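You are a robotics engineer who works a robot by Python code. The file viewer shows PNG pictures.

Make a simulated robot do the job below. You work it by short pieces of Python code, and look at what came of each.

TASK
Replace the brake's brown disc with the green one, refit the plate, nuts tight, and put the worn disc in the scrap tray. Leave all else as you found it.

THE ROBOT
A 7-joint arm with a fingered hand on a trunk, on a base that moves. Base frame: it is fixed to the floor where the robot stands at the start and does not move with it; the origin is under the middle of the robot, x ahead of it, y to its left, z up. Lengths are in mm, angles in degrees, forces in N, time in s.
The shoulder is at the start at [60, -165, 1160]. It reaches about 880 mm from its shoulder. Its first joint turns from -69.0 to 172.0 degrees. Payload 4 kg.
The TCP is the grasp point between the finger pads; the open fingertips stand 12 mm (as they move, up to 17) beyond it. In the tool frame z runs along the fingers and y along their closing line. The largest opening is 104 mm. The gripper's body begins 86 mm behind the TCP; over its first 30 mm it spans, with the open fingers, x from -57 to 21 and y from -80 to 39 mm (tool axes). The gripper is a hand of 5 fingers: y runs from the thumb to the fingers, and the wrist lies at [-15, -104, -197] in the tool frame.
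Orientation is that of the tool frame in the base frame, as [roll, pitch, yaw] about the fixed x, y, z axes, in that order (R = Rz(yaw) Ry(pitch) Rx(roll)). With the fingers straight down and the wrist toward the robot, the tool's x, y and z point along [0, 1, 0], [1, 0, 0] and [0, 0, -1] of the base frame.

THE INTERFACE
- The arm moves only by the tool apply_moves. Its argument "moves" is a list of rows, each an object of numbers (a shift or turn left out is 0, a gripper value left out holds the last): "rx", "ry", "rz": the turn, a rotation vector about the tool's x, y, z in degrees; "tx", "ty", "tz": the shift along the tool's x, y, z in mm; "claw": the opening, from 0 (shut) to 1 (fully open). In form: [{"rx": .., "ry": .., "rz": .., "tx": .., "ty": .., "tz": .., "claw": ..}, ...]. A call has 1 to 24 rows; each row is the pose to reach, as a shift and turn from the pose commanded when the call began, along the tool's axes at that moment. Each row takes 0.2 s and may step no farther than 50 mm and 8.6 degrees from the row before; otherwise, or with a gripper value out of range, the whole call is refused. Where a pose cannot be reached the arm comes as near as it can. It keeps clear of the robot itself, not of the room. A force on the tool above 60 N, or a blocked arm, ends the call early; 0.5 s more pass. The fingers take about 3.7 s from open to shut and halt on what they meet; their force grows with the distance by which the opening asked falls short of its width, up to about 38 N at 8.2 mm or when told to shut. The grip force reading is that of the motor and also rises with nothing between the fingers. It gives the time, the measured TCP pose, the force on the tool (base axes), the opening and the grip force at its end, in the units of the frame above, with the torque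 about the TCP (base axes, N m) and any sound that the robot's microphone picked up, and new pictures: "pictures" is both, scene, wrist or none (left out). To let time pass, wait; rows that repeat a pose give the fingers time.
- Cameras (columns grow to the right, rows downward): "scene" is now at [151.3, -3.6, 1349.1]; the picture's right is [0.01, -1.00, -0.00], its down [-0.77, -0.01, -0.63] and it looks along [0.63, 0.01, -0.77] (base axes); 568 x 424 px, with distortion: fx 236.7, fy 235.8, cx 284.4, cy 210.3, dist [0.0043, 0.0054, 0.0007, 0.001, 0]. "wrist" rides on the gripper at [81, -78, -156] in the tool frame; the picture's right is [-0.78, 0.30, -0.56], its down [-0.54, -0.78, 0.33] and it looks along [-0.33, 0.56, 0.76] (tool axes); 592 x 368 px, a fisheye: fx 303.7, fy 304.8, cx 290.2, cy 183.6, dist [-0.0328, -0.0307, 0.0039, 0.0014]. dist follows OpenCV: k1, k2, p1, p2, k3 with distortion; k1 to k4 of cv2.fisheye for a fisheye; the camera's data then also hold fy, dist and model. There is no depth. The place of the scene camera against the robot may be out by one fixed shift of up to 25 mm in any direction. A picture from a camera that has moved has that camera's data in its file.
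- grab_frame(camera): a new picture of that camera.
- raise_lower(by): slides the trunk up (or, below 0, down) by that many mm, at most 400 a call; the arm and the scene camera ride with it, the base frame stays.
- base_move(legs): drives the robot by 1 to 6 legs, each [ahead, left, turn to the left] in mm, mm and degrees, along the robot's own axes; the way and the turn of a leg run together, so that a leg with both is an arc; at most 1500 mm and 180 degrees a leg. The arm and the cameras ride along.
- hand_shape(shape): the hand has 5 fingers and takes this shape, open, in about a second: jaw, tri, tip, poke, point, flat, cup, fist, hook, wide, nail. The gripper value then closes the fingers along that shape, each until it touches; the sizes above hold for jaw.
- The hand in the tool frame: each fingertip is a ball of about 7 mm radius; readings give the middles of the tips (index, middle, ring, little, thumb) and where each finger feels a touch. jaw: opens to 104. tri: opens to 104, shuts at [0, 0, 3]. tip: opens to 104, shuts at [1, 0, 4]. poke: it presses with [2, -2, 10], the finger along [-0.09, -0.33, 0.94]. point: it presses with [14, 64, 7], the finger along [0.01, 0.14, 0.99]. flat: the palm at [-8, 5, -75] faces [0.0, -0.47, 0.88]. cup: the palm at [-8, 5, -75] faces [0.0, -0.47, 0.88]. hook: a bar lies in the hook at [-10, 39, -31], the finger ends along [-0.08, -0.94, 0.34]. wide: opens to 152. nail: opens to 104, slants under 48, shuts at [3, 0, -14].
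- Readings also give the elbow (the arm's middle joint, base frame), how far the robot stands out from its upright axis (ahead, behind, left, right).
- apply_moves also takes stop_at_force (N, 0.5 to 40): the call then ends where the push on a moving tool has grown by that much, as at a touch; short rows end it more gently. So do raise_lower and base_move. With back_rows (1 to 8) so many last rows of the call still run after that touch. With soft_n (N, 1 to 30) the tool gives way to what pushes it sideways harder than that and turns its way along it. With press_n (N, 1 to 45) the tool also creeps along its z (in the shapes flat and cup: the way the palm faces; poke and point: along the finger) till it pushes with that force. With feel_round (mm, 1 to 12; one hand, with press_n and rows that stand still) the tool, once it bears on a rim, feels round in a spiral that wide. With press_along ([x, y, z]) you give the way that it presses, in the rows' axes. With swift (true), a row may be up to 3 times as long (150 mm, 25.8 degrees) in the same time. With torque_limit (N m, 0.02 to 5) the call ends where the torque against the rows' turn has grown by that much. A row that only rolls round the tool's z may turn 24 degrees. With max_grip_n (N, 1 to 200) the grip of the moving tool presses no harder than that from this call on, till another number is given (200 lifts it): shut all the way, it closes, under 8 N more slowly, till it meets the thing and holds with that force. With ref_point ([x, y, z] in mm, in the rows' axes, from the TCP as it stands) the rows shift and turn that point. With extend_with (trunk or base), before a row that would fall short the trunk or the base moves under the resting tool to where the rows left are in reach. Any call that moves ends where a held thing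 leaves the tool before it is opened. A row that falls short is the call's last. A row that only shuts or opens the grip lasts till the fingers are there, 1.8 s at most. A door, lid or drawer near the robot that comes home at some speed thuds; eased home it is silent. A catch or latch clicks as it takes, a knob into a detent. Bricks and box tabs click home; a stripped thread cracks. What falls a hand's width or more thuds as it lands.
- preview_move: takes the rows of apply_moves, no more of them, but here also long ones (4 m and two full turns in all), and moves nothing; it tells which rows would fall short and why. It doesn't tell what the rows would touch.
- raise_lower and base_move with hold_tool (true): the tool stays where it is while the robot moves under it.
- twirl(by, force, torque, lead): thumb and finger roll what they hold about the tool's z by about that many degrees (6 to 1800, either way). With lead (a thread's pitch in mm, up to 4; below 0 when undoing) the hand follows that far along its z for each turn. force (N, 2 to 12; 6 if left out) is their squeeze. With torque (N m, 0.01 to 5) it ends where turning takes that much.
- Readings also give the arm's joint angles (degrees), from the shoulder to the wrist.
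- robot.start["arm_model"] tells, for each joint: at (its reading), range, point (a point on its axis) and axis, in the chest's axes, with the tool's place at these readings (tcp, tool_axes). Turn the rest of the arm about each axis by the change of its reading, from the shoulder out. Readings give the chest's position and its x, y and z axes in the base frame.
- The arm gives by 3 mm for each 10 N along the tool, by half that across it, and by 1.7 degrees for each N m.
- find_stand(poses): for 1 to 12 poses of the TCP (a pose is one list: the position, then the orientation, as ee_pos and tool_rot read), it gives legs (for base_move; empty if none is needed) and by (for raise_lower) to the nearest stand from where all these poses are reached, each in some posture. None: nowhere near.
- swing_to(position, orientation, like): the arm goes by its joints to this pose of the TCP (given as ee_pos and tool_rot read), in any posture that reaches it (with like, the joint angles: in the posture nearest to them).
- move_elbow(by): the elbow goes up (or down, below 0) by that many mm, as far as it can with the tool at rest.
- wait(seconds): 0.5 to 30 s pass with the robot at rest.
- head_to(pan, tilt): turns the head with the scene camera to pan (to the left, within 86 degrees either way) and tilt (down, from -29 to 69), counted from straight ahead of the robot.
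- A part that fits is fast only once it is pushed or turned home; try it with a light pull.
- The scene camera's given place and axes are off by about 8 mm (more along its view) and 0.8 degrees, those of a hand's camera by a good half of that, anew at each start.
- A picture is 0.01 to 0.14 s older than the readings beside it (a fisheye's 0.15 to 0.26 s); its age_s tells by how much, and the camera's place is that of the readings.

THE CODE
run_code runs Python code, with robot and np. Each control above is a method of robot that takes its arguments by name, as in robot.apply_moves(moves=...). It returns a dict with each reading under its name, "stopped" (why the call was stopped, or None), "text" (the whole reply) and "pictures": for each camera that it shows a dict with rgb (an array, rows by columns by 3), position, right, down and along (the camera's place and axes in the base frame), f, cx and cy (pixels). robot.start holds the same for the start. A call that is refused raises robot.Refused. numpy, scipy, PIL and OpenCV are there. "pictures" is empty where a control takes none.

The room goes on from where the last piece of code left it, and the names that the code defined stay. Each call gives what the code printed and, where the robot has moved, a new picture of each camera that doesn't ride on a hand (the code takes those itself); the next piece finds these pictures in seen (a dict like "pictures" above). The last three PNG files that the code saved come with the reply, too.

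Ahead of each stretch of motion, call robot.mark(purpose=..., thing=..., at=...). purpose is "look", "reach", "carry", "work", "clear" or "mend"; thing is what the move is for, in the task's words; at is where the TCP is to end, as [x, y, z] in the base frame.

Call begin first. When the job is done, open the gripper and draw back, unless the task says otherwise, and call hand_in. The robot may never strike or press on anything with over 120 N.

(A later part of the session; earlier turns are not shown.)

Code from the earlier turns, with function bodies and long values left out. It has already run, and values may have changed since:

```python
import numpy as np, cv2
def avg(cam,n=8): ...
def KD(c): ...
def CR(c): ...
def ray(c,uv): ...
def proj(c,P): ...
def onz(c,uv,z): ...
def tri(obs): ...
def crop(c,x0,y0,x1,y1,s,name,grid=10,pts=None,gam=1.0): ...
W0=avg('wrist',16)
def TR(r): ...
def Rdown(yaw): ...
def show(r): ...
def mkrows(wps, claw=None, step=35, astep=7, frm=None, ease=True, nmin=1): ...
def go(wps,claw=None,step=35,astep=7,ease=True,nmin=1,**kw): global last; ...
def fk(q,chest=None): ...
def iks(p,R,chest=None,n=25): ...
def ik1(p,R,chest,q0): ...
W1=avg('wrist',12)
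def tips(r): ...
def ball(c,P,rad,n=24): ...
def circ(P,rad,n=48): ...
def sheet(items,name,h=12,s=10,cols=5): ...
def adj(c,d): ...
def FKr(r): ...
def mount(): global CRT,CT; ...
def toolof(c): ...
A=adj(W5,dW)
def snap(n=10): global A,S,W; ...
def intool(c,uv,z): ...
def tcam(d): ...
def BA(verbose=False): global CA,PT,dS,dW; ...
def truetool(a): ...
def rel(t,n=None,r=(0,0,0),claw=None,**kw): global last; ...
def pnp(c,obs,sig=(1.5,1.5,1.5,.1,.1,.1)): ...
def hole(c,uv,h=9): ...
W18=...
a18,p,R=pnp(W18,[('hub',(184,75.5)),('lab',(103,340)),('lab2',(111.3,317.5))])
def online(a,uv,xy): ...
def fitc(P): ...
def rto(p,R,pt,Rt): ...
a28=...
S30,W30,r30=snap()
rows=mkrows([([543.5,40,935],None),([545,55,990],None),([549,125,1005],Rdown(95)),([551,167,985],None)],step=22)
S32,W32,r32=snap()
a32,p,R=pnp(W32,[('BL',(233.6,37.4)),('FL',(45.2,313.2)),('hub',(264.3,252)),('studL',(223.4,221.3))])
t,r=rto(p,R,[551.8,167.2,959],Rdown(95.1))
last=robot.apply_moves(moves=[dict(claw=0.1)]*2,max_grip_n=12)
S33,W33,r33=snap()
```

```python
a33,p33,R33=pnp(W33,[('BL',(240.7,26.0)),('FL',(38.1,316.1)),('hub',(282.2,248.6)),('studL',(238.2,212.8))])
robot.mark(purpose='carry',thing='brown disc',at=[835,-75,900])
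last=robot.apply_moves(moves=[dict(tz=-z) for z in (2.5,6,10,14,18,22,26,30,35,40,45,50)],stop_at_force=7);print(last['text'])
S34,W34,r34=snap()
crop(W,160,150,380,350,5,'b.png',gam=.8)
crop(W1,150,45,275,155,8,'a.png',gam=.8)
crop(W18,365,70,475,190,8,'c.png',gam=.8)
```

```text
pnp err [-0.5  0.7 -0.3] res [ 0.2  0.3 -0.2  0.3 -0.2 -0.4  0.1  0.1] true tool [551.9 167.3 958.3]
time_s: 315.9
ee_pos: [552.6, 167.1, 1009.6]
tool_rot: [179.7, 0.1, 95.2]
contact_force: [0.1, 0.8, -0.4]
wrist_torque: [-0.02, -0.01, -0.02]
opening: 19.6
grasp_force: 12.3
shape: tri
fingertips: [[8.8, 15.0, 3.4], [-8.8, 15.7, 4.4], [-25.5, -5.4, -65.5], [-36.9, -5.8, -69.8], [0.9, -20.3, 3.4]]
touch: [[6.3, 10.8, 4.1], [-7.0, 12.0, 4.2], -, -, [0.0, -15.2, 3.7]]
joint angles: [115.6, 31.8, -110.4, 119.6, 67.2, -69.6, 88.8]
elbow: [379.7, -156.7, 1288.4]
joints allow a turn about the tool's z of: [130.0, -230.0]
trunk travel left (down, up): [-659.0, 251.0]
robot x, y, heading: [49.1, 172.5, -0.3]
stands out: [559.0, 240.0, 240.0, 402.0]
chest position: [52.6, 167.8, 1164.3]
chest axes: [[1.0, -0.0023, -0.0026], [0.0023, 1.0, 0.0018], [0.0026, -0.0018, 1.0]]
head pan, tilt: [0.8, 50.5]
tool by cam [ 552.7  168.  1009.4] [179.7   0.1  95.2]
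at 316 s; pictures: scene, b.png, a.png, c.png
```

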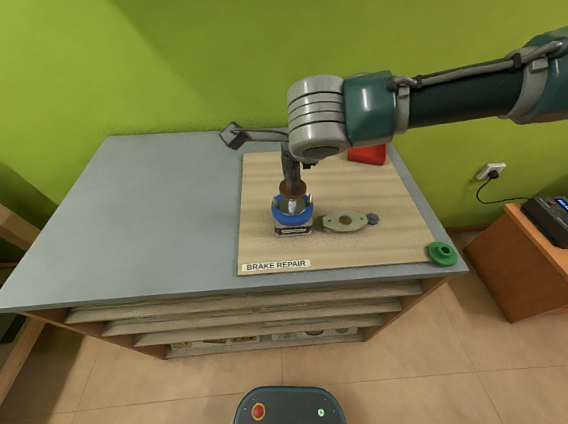

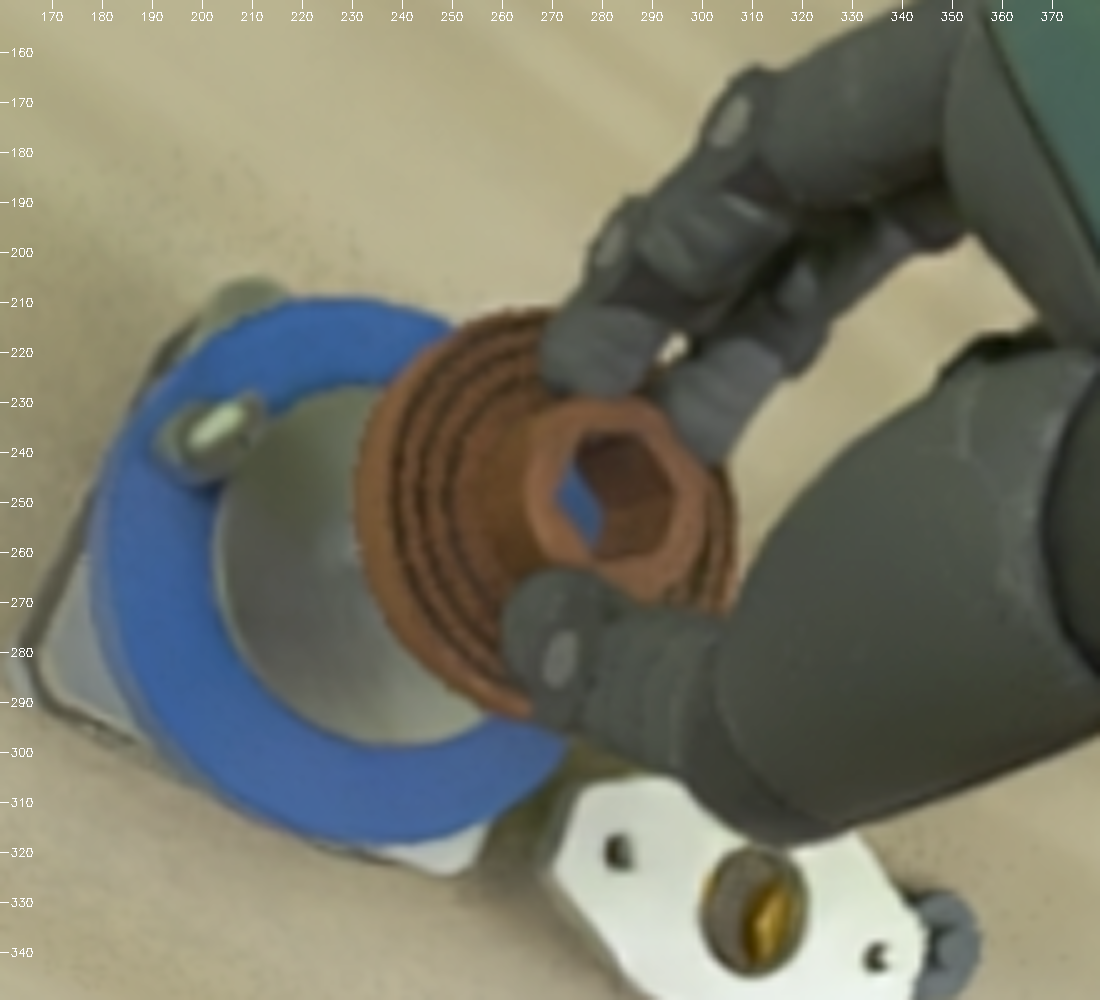

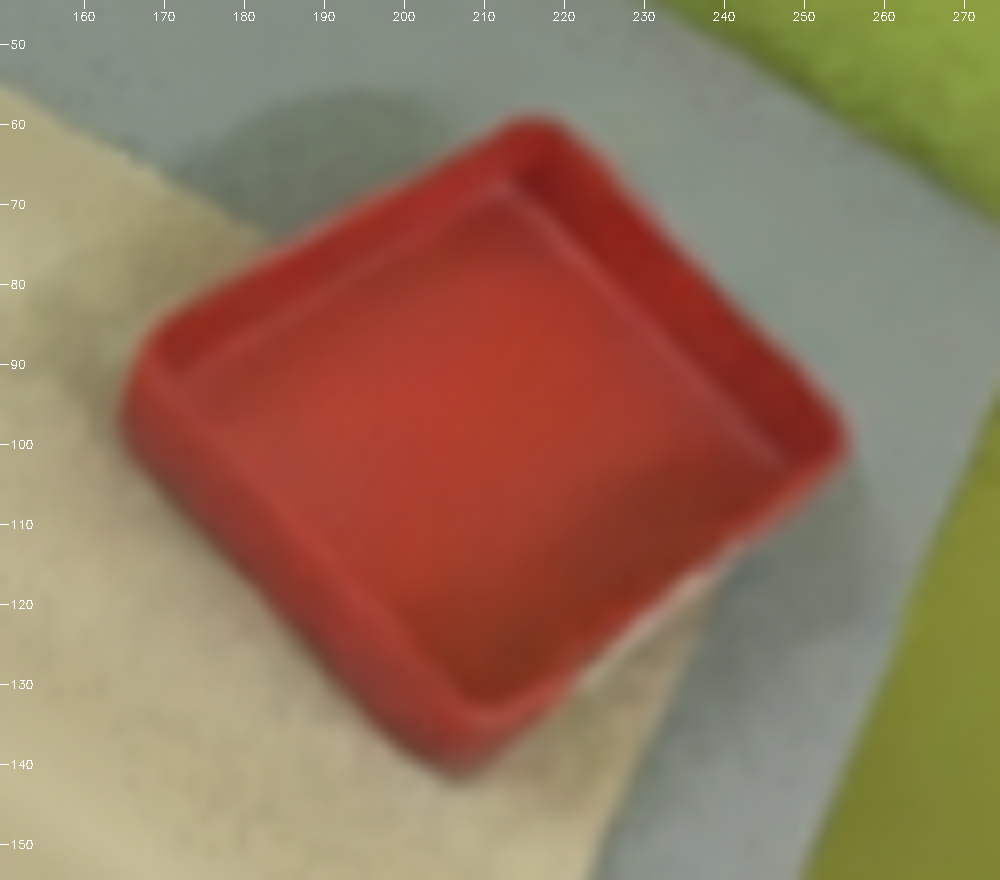

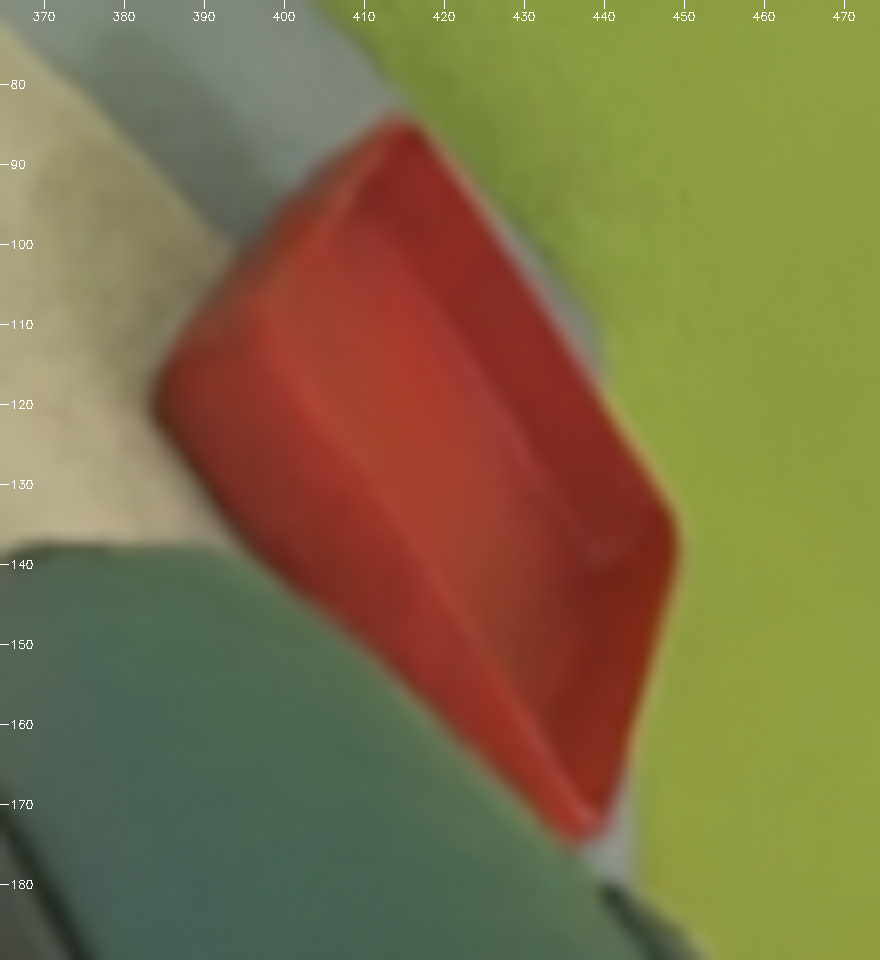

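```python
TC=[tri([(CA['W1'],u),(a18,v)]) for u,v in (((216.5,59),(414.5,84)),((255.5,99.5),(449.5,136)),((210.5,135),(438.5,173)),((167.5,88.5),(397,110)))]
for t in TC: print(t)
tc=np.mean([t[0] for t in TC],0);print(tc)
print(robot.preview_move(moves=mkrows([([tc[0],tc[1],960],Rdown(80)),([tc[0],tc[1],895],None)],step=50,ease=False))['text'])
crop(W0,140,20,210,80,12,'a.png')
```

```text
(array([910.8, -38.3, 899.2]), [0.8, 0.8])
(array([ 883. , -140.2,  900.6]), [0.4, 0.4])
(array([ 766.1, -109.1,  898.5]), [0.0, 0.0])
(array([792. ,  -9.1, 898.6]), [0.0, 0.0])
[838.  -74.2 899.2]
every row is in reach
fingertips at the last pose, as now bent (base frame): [[854.0, -68.0, 891.0], [851.0, -86.0, 891.0], [828.0, -98.0, 961.0], [825.0, -110.0, 965.0], [818.0, -71.0, 892.0]]
at 316 s; pictures: scene, a.png
```

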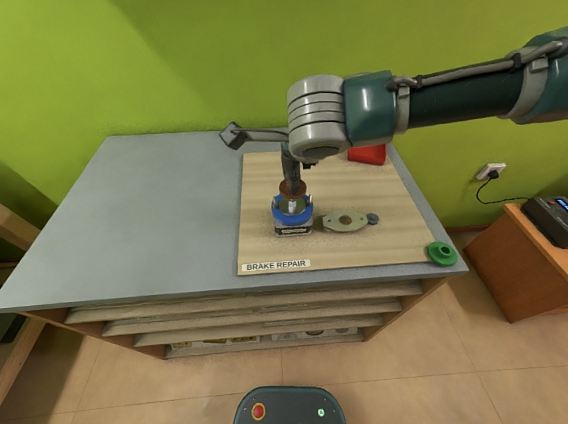

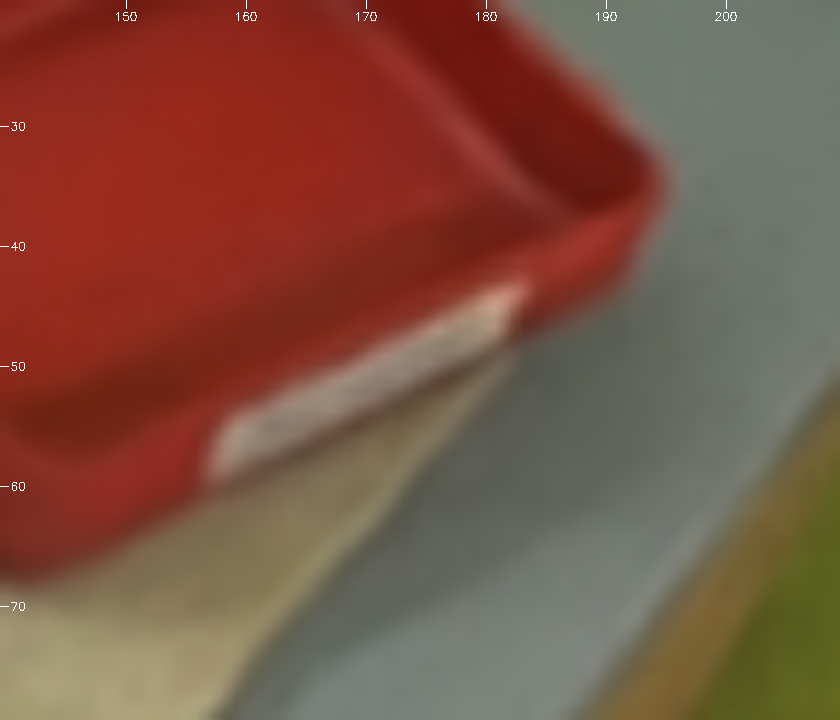

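```python
robot.mark(purpose='carry',thing='brown disc',at=[830,-72,896])
go([([780,-35,985],Rdown(88)),([828,-71,955],Rdown(85)),([830,-72,928],None)],step=30)
S35,W35,r35=snap()
crop(W,0,0,592,368,2,'w.png',grid=50,pts=proj(A,[t[0] for t in TC]+list(circ([830,-72,876],29))))
```

```text
t 319.7 pos [831.2, -71.7, 927.2] rot [179.7, -0.1, 84.8] F [0.2, 0.3, -0.5] T [0.0, 0.01, -0.01] open 19.8 grip 11.6 stop None
tool by cam [831.3 -72.8 928.1] [179.7   0.   84.8]
at 320 s; pictures: scene, w.png
```

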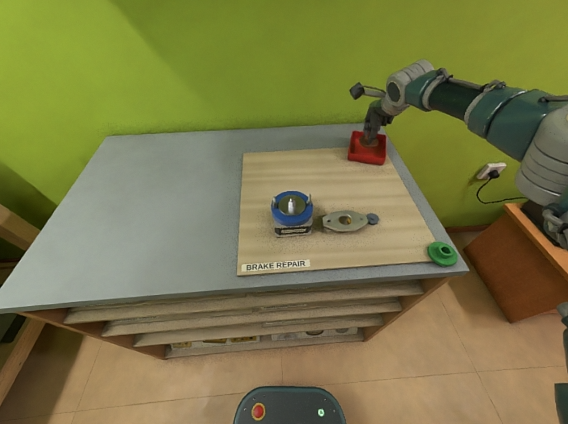

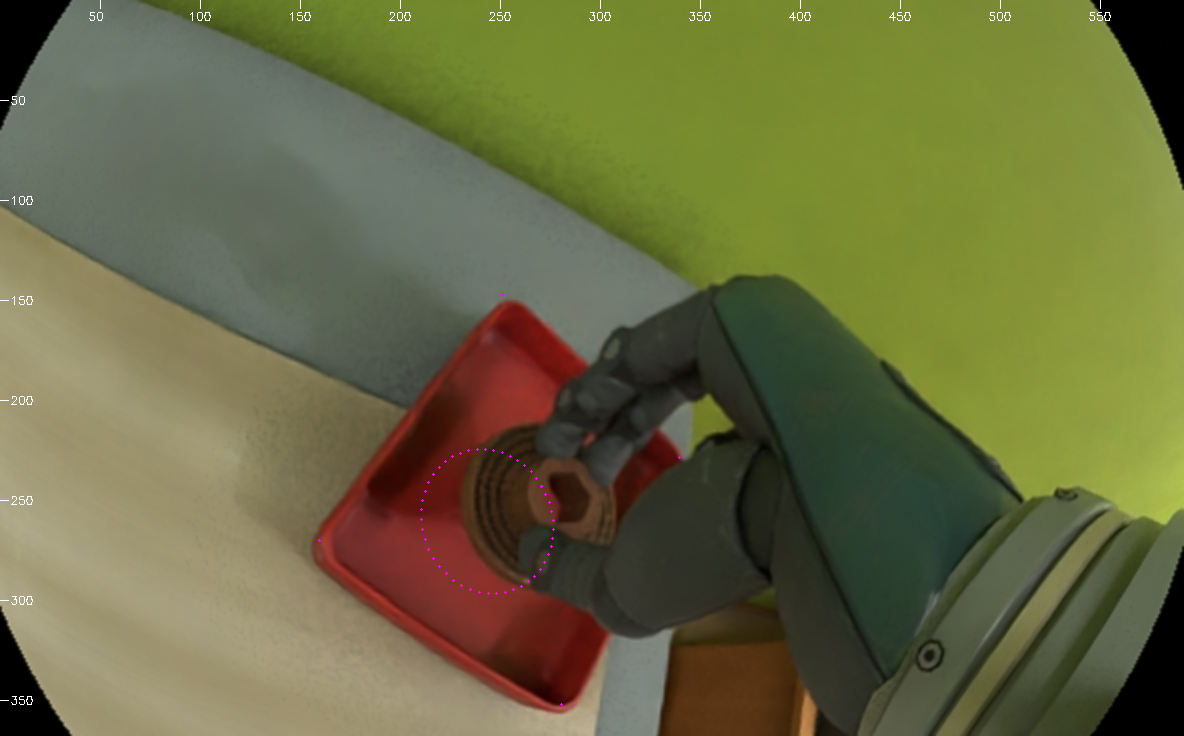

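```python
last=robot.apply_moves(moves=[dict(tz=z) for z in (5,10,15,20,24,27,29,31,33,35,37,39)],stop_at_force=2.5);show(last)
if last['stopped']:
    robot.mark(purpose='clear',thing='brown disc',at=[830,-72,960])
    last=robot.apply_moves(moves=[dict(claw=0.46)]);show(last)
S36,W36,r36=snap(4)
crop(W,140,130,380,368,4,'b.png',gam=.8)
from scipy.ndimage import map_coordinates,gaussian_filter
def ortho(a,cen,z,half=20,res=.1):
    g=np.arange(-half,half+res/2,res);X,Y=np.meshgrid(g[::-1],g[::-1],indexing='ij')
    uv=proj(a,np.c_[X.ravel()+cen[0],Y.ravel()+cen[1],np.full(X.size,z)])
    return np.stack([map_coordinates(a['rgb'][...,k].astype(float),[uv[:,1],uv[:,0]],order=3).reshape(X.shape) for k in range(3)],-1).clip(0,255).astype(np.uint8)
def hexfit(a,cen,z,chan,af=8.3,sign=1):
    g=a['rgb'].astype(float)@np.array(chan,float)
    def sc(x):
        th=np.radians(x[2]+30+60*np.arange(6));n=np.c_[np.cos(th),np.sin(th)];t=np.c_[-n[:,1],n[:,0]];s=np.linspace(-4,4,9)
        o=[]
        for d in (.6,-.6):
            P=(x[:2]+n[:,None]*(x[3]+d)+t[:,None]*s[None,:,None]).reshape(-1,2);uv=proj(a,np.c_[P,np.full(len(P),z)])
            o.append(map_coordinates(g,[uv[:,1],uv[:,0]],order=1))
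        return -sign*np.mean(o[0]-o[1])
    from scipy.optimize import minimize
    b=min((minimize(sc,[cen[0],cen[1],t,af],method='Nelder-Mead',options=dict(initial_simplex=np.array([cen[0],cen[1],t,af])+np.vstack([np.zeros(4),np.diag([.7,.7,8,.4])]))) for t in (0,20,40)),key=lambda s:s.fun)
    x=b.x;x[2]%=60;return x,b.fun
print(hexfit(CA['W1'],PT['green'],893.4,[0,1,0]),hexfit(CA['W5'],PT['green'],893.4,[0,1,0]))
print(hexfit(a28,PT['hub'],959.3,[1,0,0]),hexfit(a33,PT['hub'],959.3,[1,-.5,0]),hexfit(a18,PT['hub'],959.3,[1,-.5,0]))
```

```text
t 322.5 pos [829.4, -71.9, 895.7] rot [179.7, -0.1, 84.8] F [0.1, 0.6, 0.7] T [0.01, -0.03, -0.01] open 19.8 grip 11.5 stop stopped in row 11: the force on the tool changed by as much as was asked; the commanded pose now lies on the row's line, as far along as the tool got
t 324.8 pos [830.5, -71.2, 895.1] rot [179.7, -0.1, 84.8] F [-0.5, -0.5, -0.5] T [-0.02, 0.04, -0.05] open 47.6 grip 0.0 stop None
tool by cam [830.9 -72.  895.9] [179.7   0.1  84.8]
(array([ 463.6, -164.6,    0.7,    8. ]), np.float64(-38.80186998064678)) (array([ 463.6, -165.3,   59.7,    8.4]), np.float64(-36.73134228382715))
(array([551.7, 167.7,   6.6,   8.1]), np.float64(-39.016565309608126)) (array([551.1, 166.7,   4.7,   8.4]), np.float64(-18.93225862327019)) (array([550.9, 167.3,   7.3,   8.5]), np.float64(-26.80071837184412))
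at 325 s; pictures: scene, b.png
```

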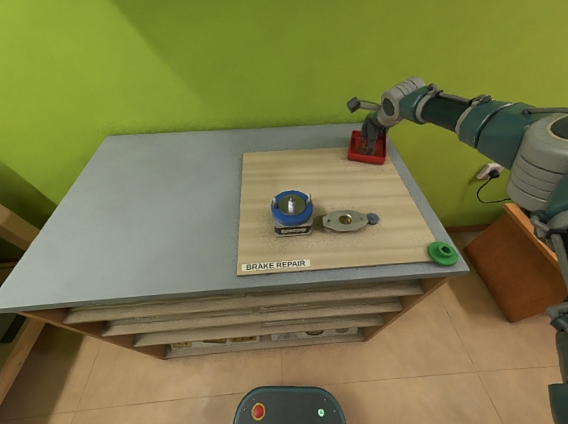

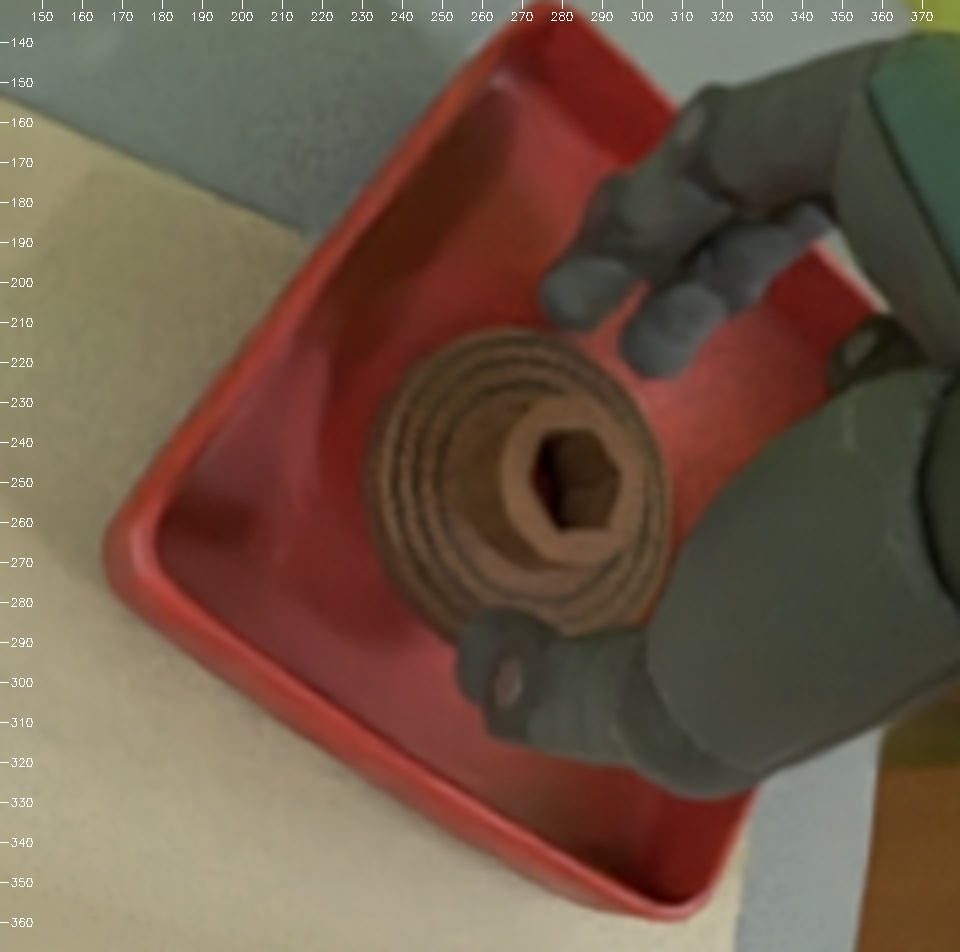

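```python
robot.mark(purpose='reach',thing='green disc',at=[464,-165,893])
rows=mkrows([([830,-72,935],None),([790,-82,965],None),([500,-156,960],Rdown(89.5)),([464.3,-165,935],None),([464.3,-165,920],None)],step=30)
print(robot.preview_move(moves=rows)['text'])
last=robot.apply_moves(moves=rows);show(last);print(last['joint angles'])
S37,W37,r37=snap()
crop(W,0,0,592,368,2,'w.png',grid=50,pts=proj(A,[PT['green'],PT['peg']]))
crop(W,190,190,330,320,8,'b.png',gam=.8,pts=proj(A,[PT['green']]))
print(hexfit(A,PT['green'],893.4,[0,1,0]))
```

```text
every row is in reach
fingertips at the last pose, as now bent (base frame): [[494.0, -158.0, 918.0], [494.0, -176.0, 918.0], [456.0, -192.0, 978.0], [455.0, -203.0, 984.0], [430.0, -167.0, 919.0]]
t 329.4 pos [462.1, -168.0, 921.1] rot [-179.9, 0.0, 89.6] F [-0.4, 0.3, 1.4] T [0.01, -0.03, 0.0] open 47.6 grip 0.1 stop None
[113.2, 99.2, -119.6, 131.0, 59.6, -57.5, 40.5]
tool by cam [ 462.  -167.2  920.4] [-179.8    0.1   89.5]
(array([ 461.6, -165.3,    1.3,    8.1]), np.float64(-51.74334248180321))
at 329 s; pictures: scene, w.png, b.png
```

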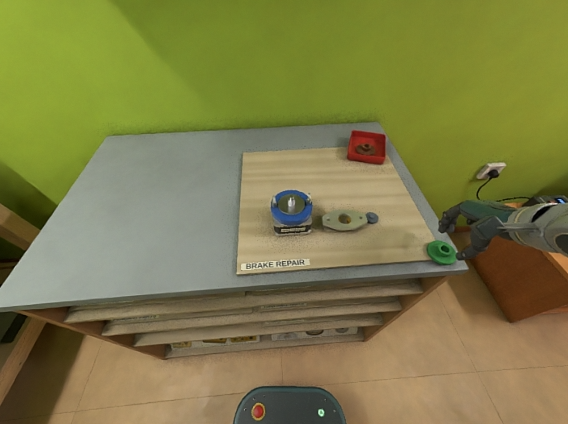

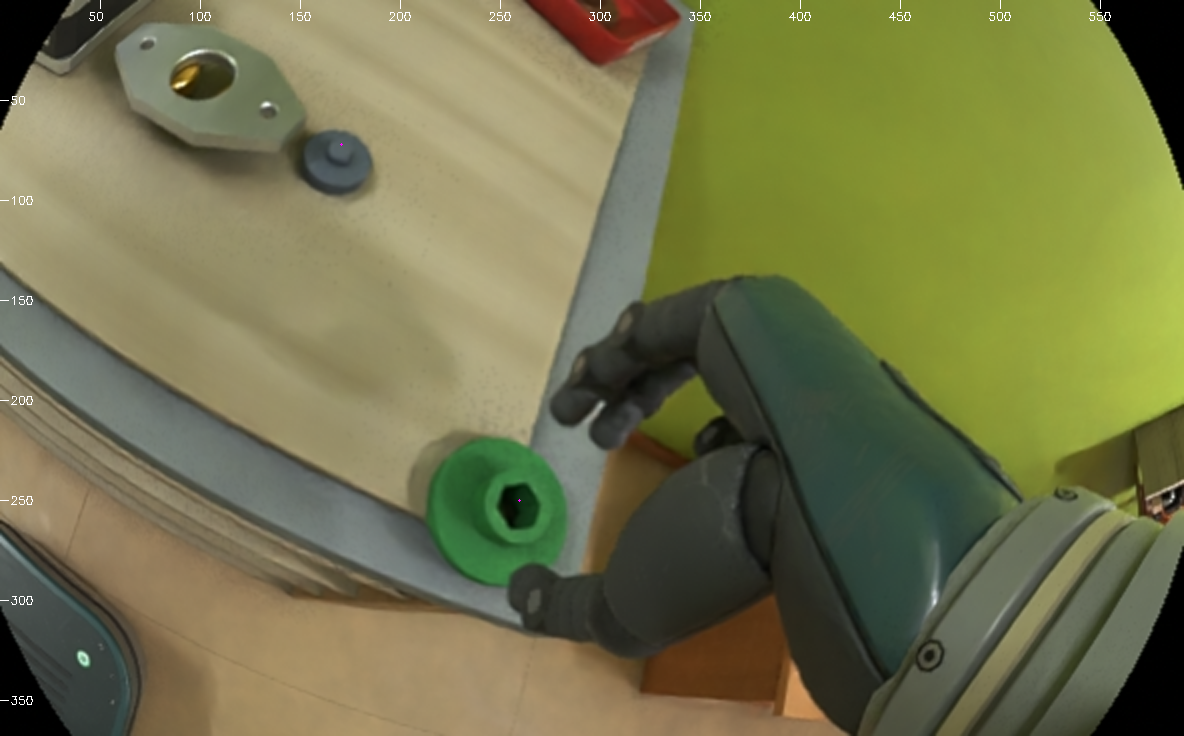

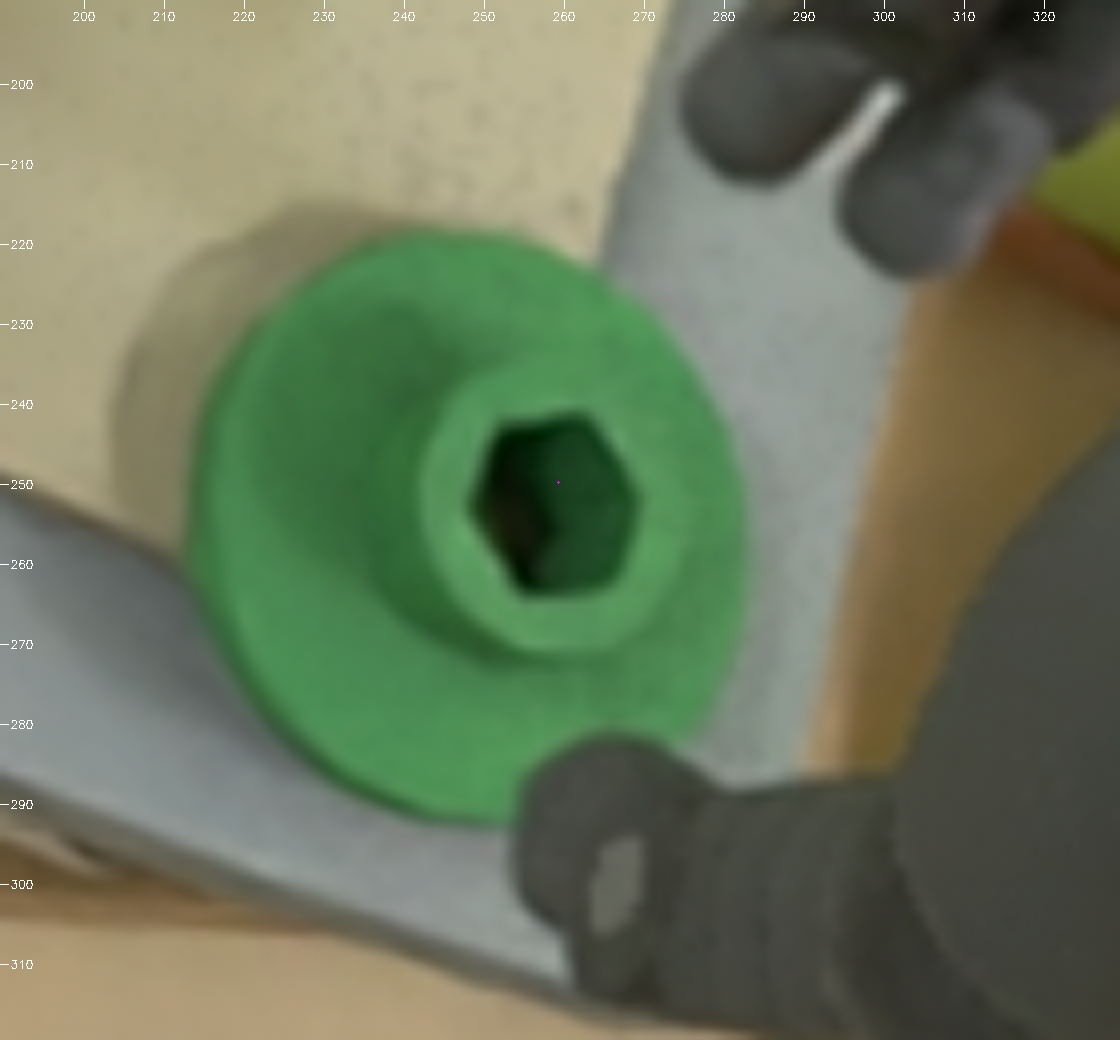

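```python
sheet([('peg',W37,(170,74)),('hl',W37,(73.5,21.5)),('hr',W37,(134,54.5)),('hl',W34,(283,320)),('hr',W34,(335,341))],'a.png')
a37,p,R=pnp(W37,[('peg',(170,74)),('green',(258.9,252.7))])
def edgefit(a,cen,z,r0,chan,th0=0,th1=360,w=3,sign=1,n=60):
    g=a['rgb'].astype(float)@np.array(chan,float);rs=np.arange(r0-w,r0+w,.1);UV=[]
    for t in np.radians(np.linspace(th0,th1,n)):
        P=np.c_[cen[0]+rs*np.cos(t),cen[1]+rs*np.sin(t),np.full(len(rs),z)];uv=proj(a,P)
        v=-sign*np.gradient(gaussian_filter(map_coordinates(g,[uv[:,1],uv[:,0]],order=1),4));UV.append(uv[v.argmax()])
    return np.array(UV)
uv=edgefit(a37,PT['green'],881.4,29,[-.5,1,-.5],-120,30);print([ (z,fitc(onz(a37,uv,z))) for z in (878,880,882,884)])
uv2=edgefit(a32,PT['hub'],947,29,[1,0,-1],-90,40);print([ (z,fitc(onz(a32,uv2,z))) for z in (945,947,949)])
a34=adj(W34,dW)
print(tri([(a37,(73.5,21.5)),(a34,(283,320))]),tri([(a37,(134,54.5)),(a34,(335,341))]))
print(R.T@(PT['green']-p),R33.T@(PT['hub']-p33))
crop(W37,45,0,200,110,8,'b.png',gam=.8)
```

```text
pnp err [1.5 0.9 1. ] res [-0.2 -0.   0.1 -0.1] true tool [ 463.6 -166.2  921.4]
[(878, (array([ 465.7, -166.3]), 28.44)), (880, (array([ 464.9, -165.5]), 28.17)), (882, (array([ 464.1, -164.7]), 27.89)), (884, (array([ 463.4, -163.9]), 27.61))]
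[(945, (array([552. , 166.4]), 29.45)), (947, (array([551.1, 167.2]), 29.16)), (949, (array([550.3, 167.9]), 28.87))]
(array([540.4,  79. , 895.7]), [0.1, 0.1]) (array([545.9,   1.4, 896.9]), [0.0, 0.0])
[ 1.6  0.2 28.1] [ 0.  -1.1 -1. ]
at 329 s; pictures: a.png, b.png
```

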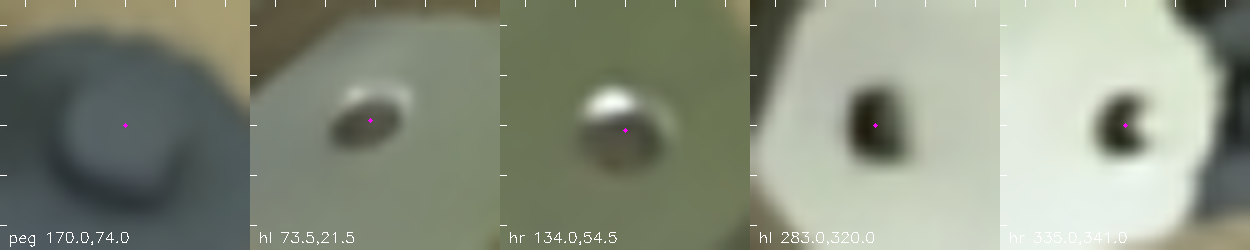

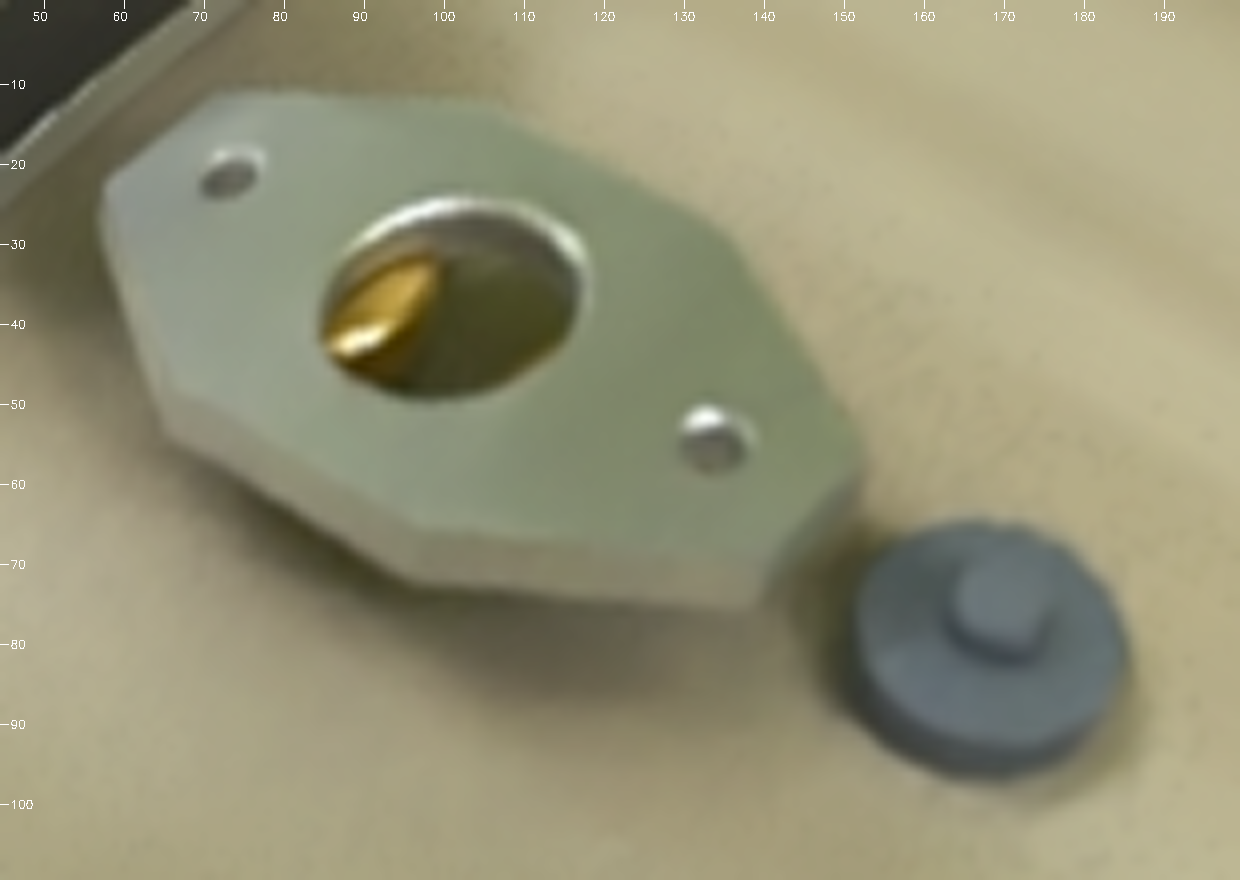

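```python
rel([1.4,1.2,27.3],n=6,r=(0,0,-0.8),stop_at_force=2.5)
S38,W38,r38=snap()
x,_=hexfit(A,PT['green'],893.4,[0,1,0]);uv=proj(A,[x[0],x[1],893.4]);print(x,uv)
crop(W,190,190,330,320,8,'a.png',gam=.8)
if np.linalg.norm(uv-[281,248.6])<3:
    last=robot.apply_moves(moves=[dict(claw=0.1)]*2,max_grip_n=12);print(last['text'])
    S39,W39,r39=snap()
    crop(W,190,190,330,320,8,'b.png',gam=.8)
sheet([('peg',W,proj(A,PT['peg']))],'c.png')
```

```text
t 331.1 pos [464.5, -166.0, 893.5] rot [-179.7, 0.0, 90.6] F [0.7, 0.6, -0.4] T [0.01, 0.01, 0.03] open 47.6 grip 0.0 stop None
tool by cam [ 464.4 -164.6  894.1] [-179.7   -0.2   90.6]
[ 460.3 -163.9    0.7    8. ] [278.3 252.2]
at 331 s; pictures: scene, a.png, c.png
```

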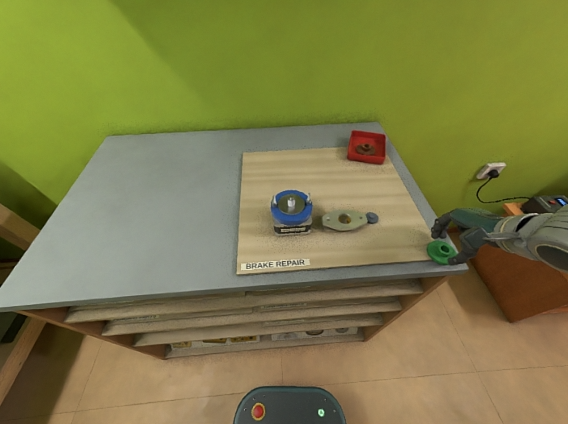

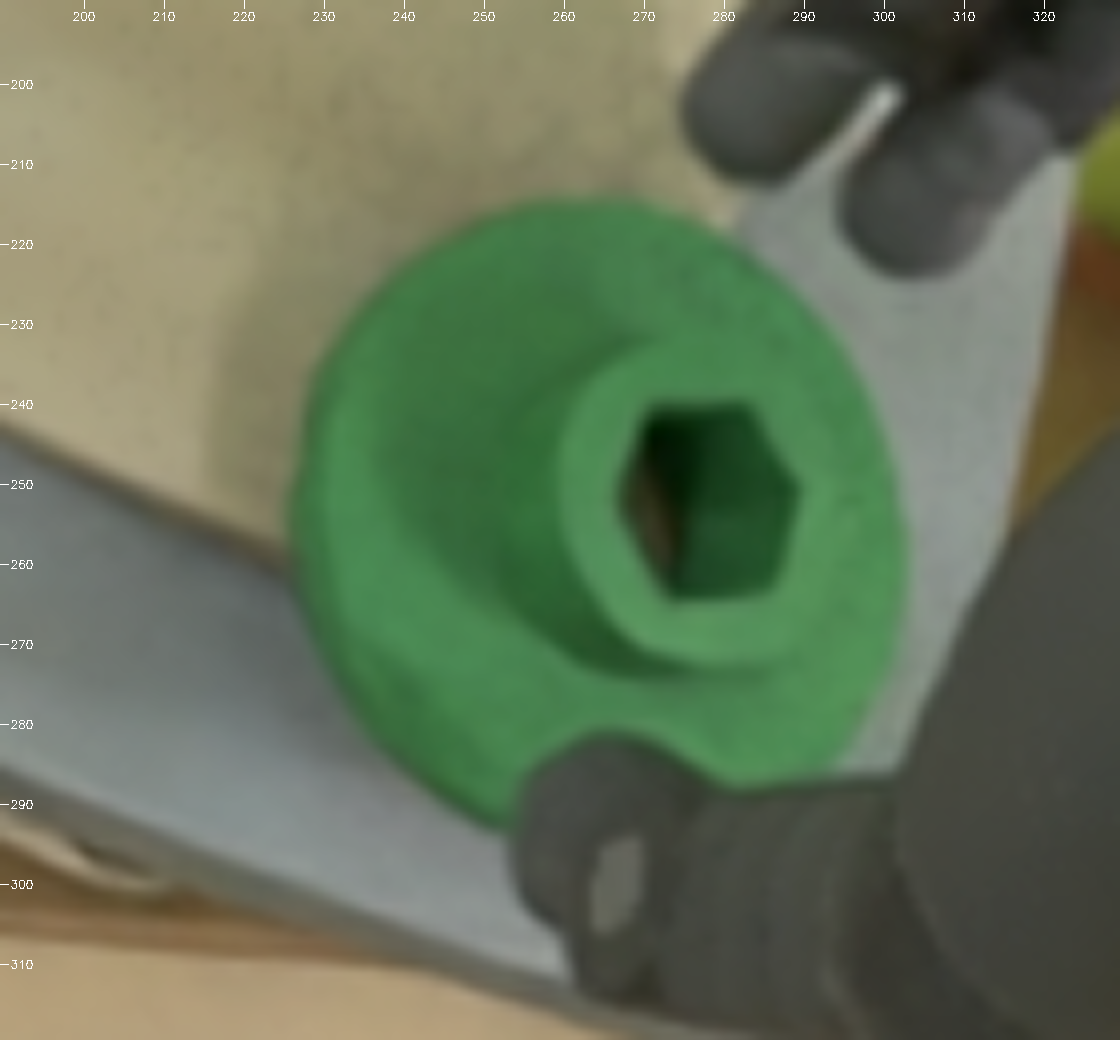

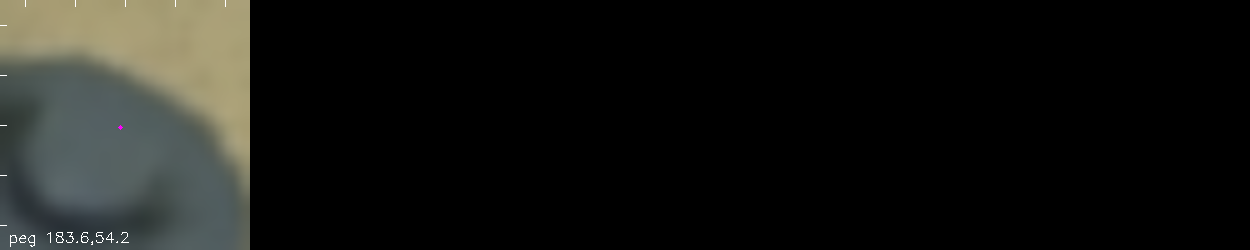

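```python
a38,p,R=pnp(W38,[('peg',(180.9,56.2)),('green',(278.3,252.2))])
t=R.T@(PT['green']-p)-np.array([0,-1.1,-0.3]);print(t)
rel(t*np.array([1,.8,1]),n=2,stop_at_force=2.5)
last=robot.apply_moves(moves=[dict(claw=0.1)]*2,max_grip_n=12);print(last['text'])
S39,W39,r39=snap()
x,_=hexfit(A,PT['green'],893.4,[0,1,0]);uv=proj(A,[x[0],x[1],893.4]);print(x,uv)
crop(W,190,190,330,320,8,'b.png',gam=.8)
```

```text
pnp err [ 3.  -0.4  0.4] res [ 0.   0.1  0.1 -0.2] true tool [ 467.5 -165.   894.6]
[ 0.5 -2.6  1.5]
t 331.9 pos [462.9, -165.6, 893.8] rot [-179.7, -0.1, 90.6] F [0.0, 0.6, 0.0] T [0.01, -0.02, 0.01] open 47.6 grip 0.0 stop None
time_s: 333.6
ee_pos: [462.8, -165.8, 893.8]
tool_rot: [-179.7, -0.1, 90.6]
contact_force: [-0.3, -0.9, -0.7]
mean force: [0.16, 0.04, 0.21]
wrist_torque: [-0.02, -0.05, 0.0]
opening: 19.4
grasp_force: 11.8
shape: tri
fingertips: [[9.4, 15.5, 3.8], [-7.8, 15.9, 4.3], [-24.2, -6.7, -61.8], [-35.2, -6.6, -67.4], [0.1, -20.7, 2.9]]
touch: [[6.5, 10.6, 3.6], [-6.4, 11.8, 4.4], -, -, [-0.4, -14.2, 3.2]]
joint angles: [109.9, 98.1, -122.6, 129.8, 55.5, -52.4, 42.2]
elbow: [85.1, -332.4, 1139.2]
joints allow a turn about the tool's z of: [120.0, -210.0]
trunk travel left (down, up): [-658.0, 252.0]
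robot x, y, heading: [49.1, 172.5, -0.3]
stands out: [470.0, 240.0, 240.0, 578.0]
chest position: [50.2, 166.1, 1162.4]
chest axes: [[1.0, -0.0023, -0.001], [0.0023, 1.0, 0.0038], [0.001, -0.0038, 1.0]]
head pan, tilt: [0.8, 50.5]
tool by cam [ 462.9 -164.5  892.5] [-179.7   -0.1   90.6]
[ 461.3 -164.7    2.9    8.2] [282.1 249.1]
at 334 s; pictures: scene, b.png
```

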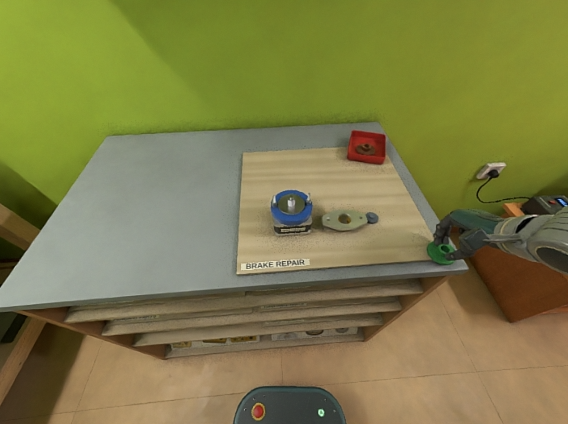

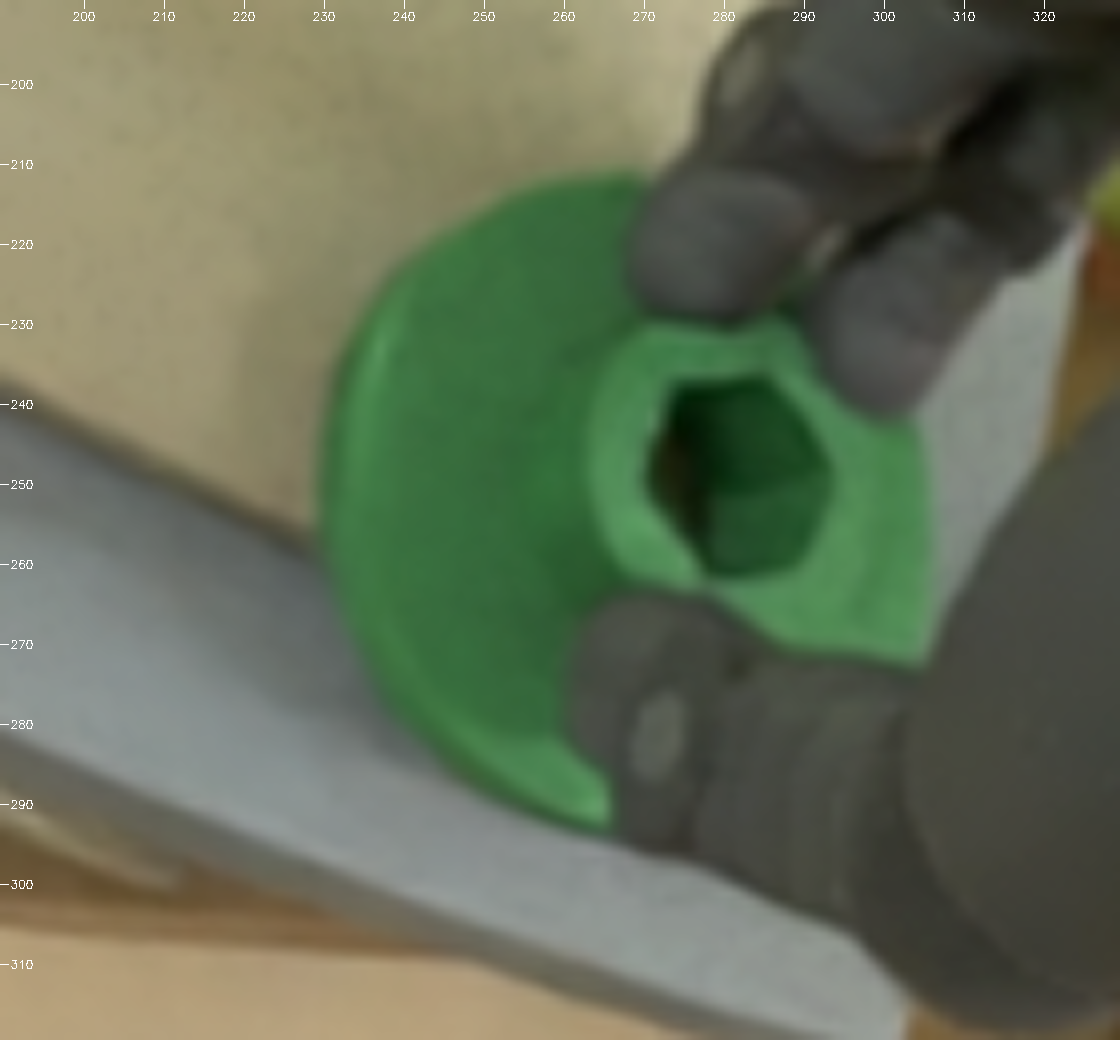

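```python
robot.mark(purpose='carry',thing='green disc',at=[552,167,959])
go([([463,-165.5,935],None),([480,-120,985],None),([537,85,1000],Rdown(94))],step=25)
S40,W40,r40=snap()
u,v=proj(A,PT['shaft']).astype(int)
crop(W,u-70,v-60,u+70,v+70,8,'b.png',gam=.8,pts=proj(A,[PT[n] for n in ('studL','studR','shaft')]))
crop(W,190,190,330,320,8,'c.png',gam=.8)
sheet([(n,W,proj(A,PT[n])) for n in ('BL','FL','lab','lab2','studL','studR','shaft')],'a.png')
```

```text
t 337.1 pos [536.8, 85.1, 998.5] rot [179.9, 0.3, 93.6] F [0.3, 0.6, -0.3] T [0.0, 0.0, 0.02] open 19.4 grip 12.0 stop None
tool by cam [537.1  85.8 998.7] [179.8   0.3  93.7]
at 337 s; pictures: scene, b.png, c.png, a.png
```

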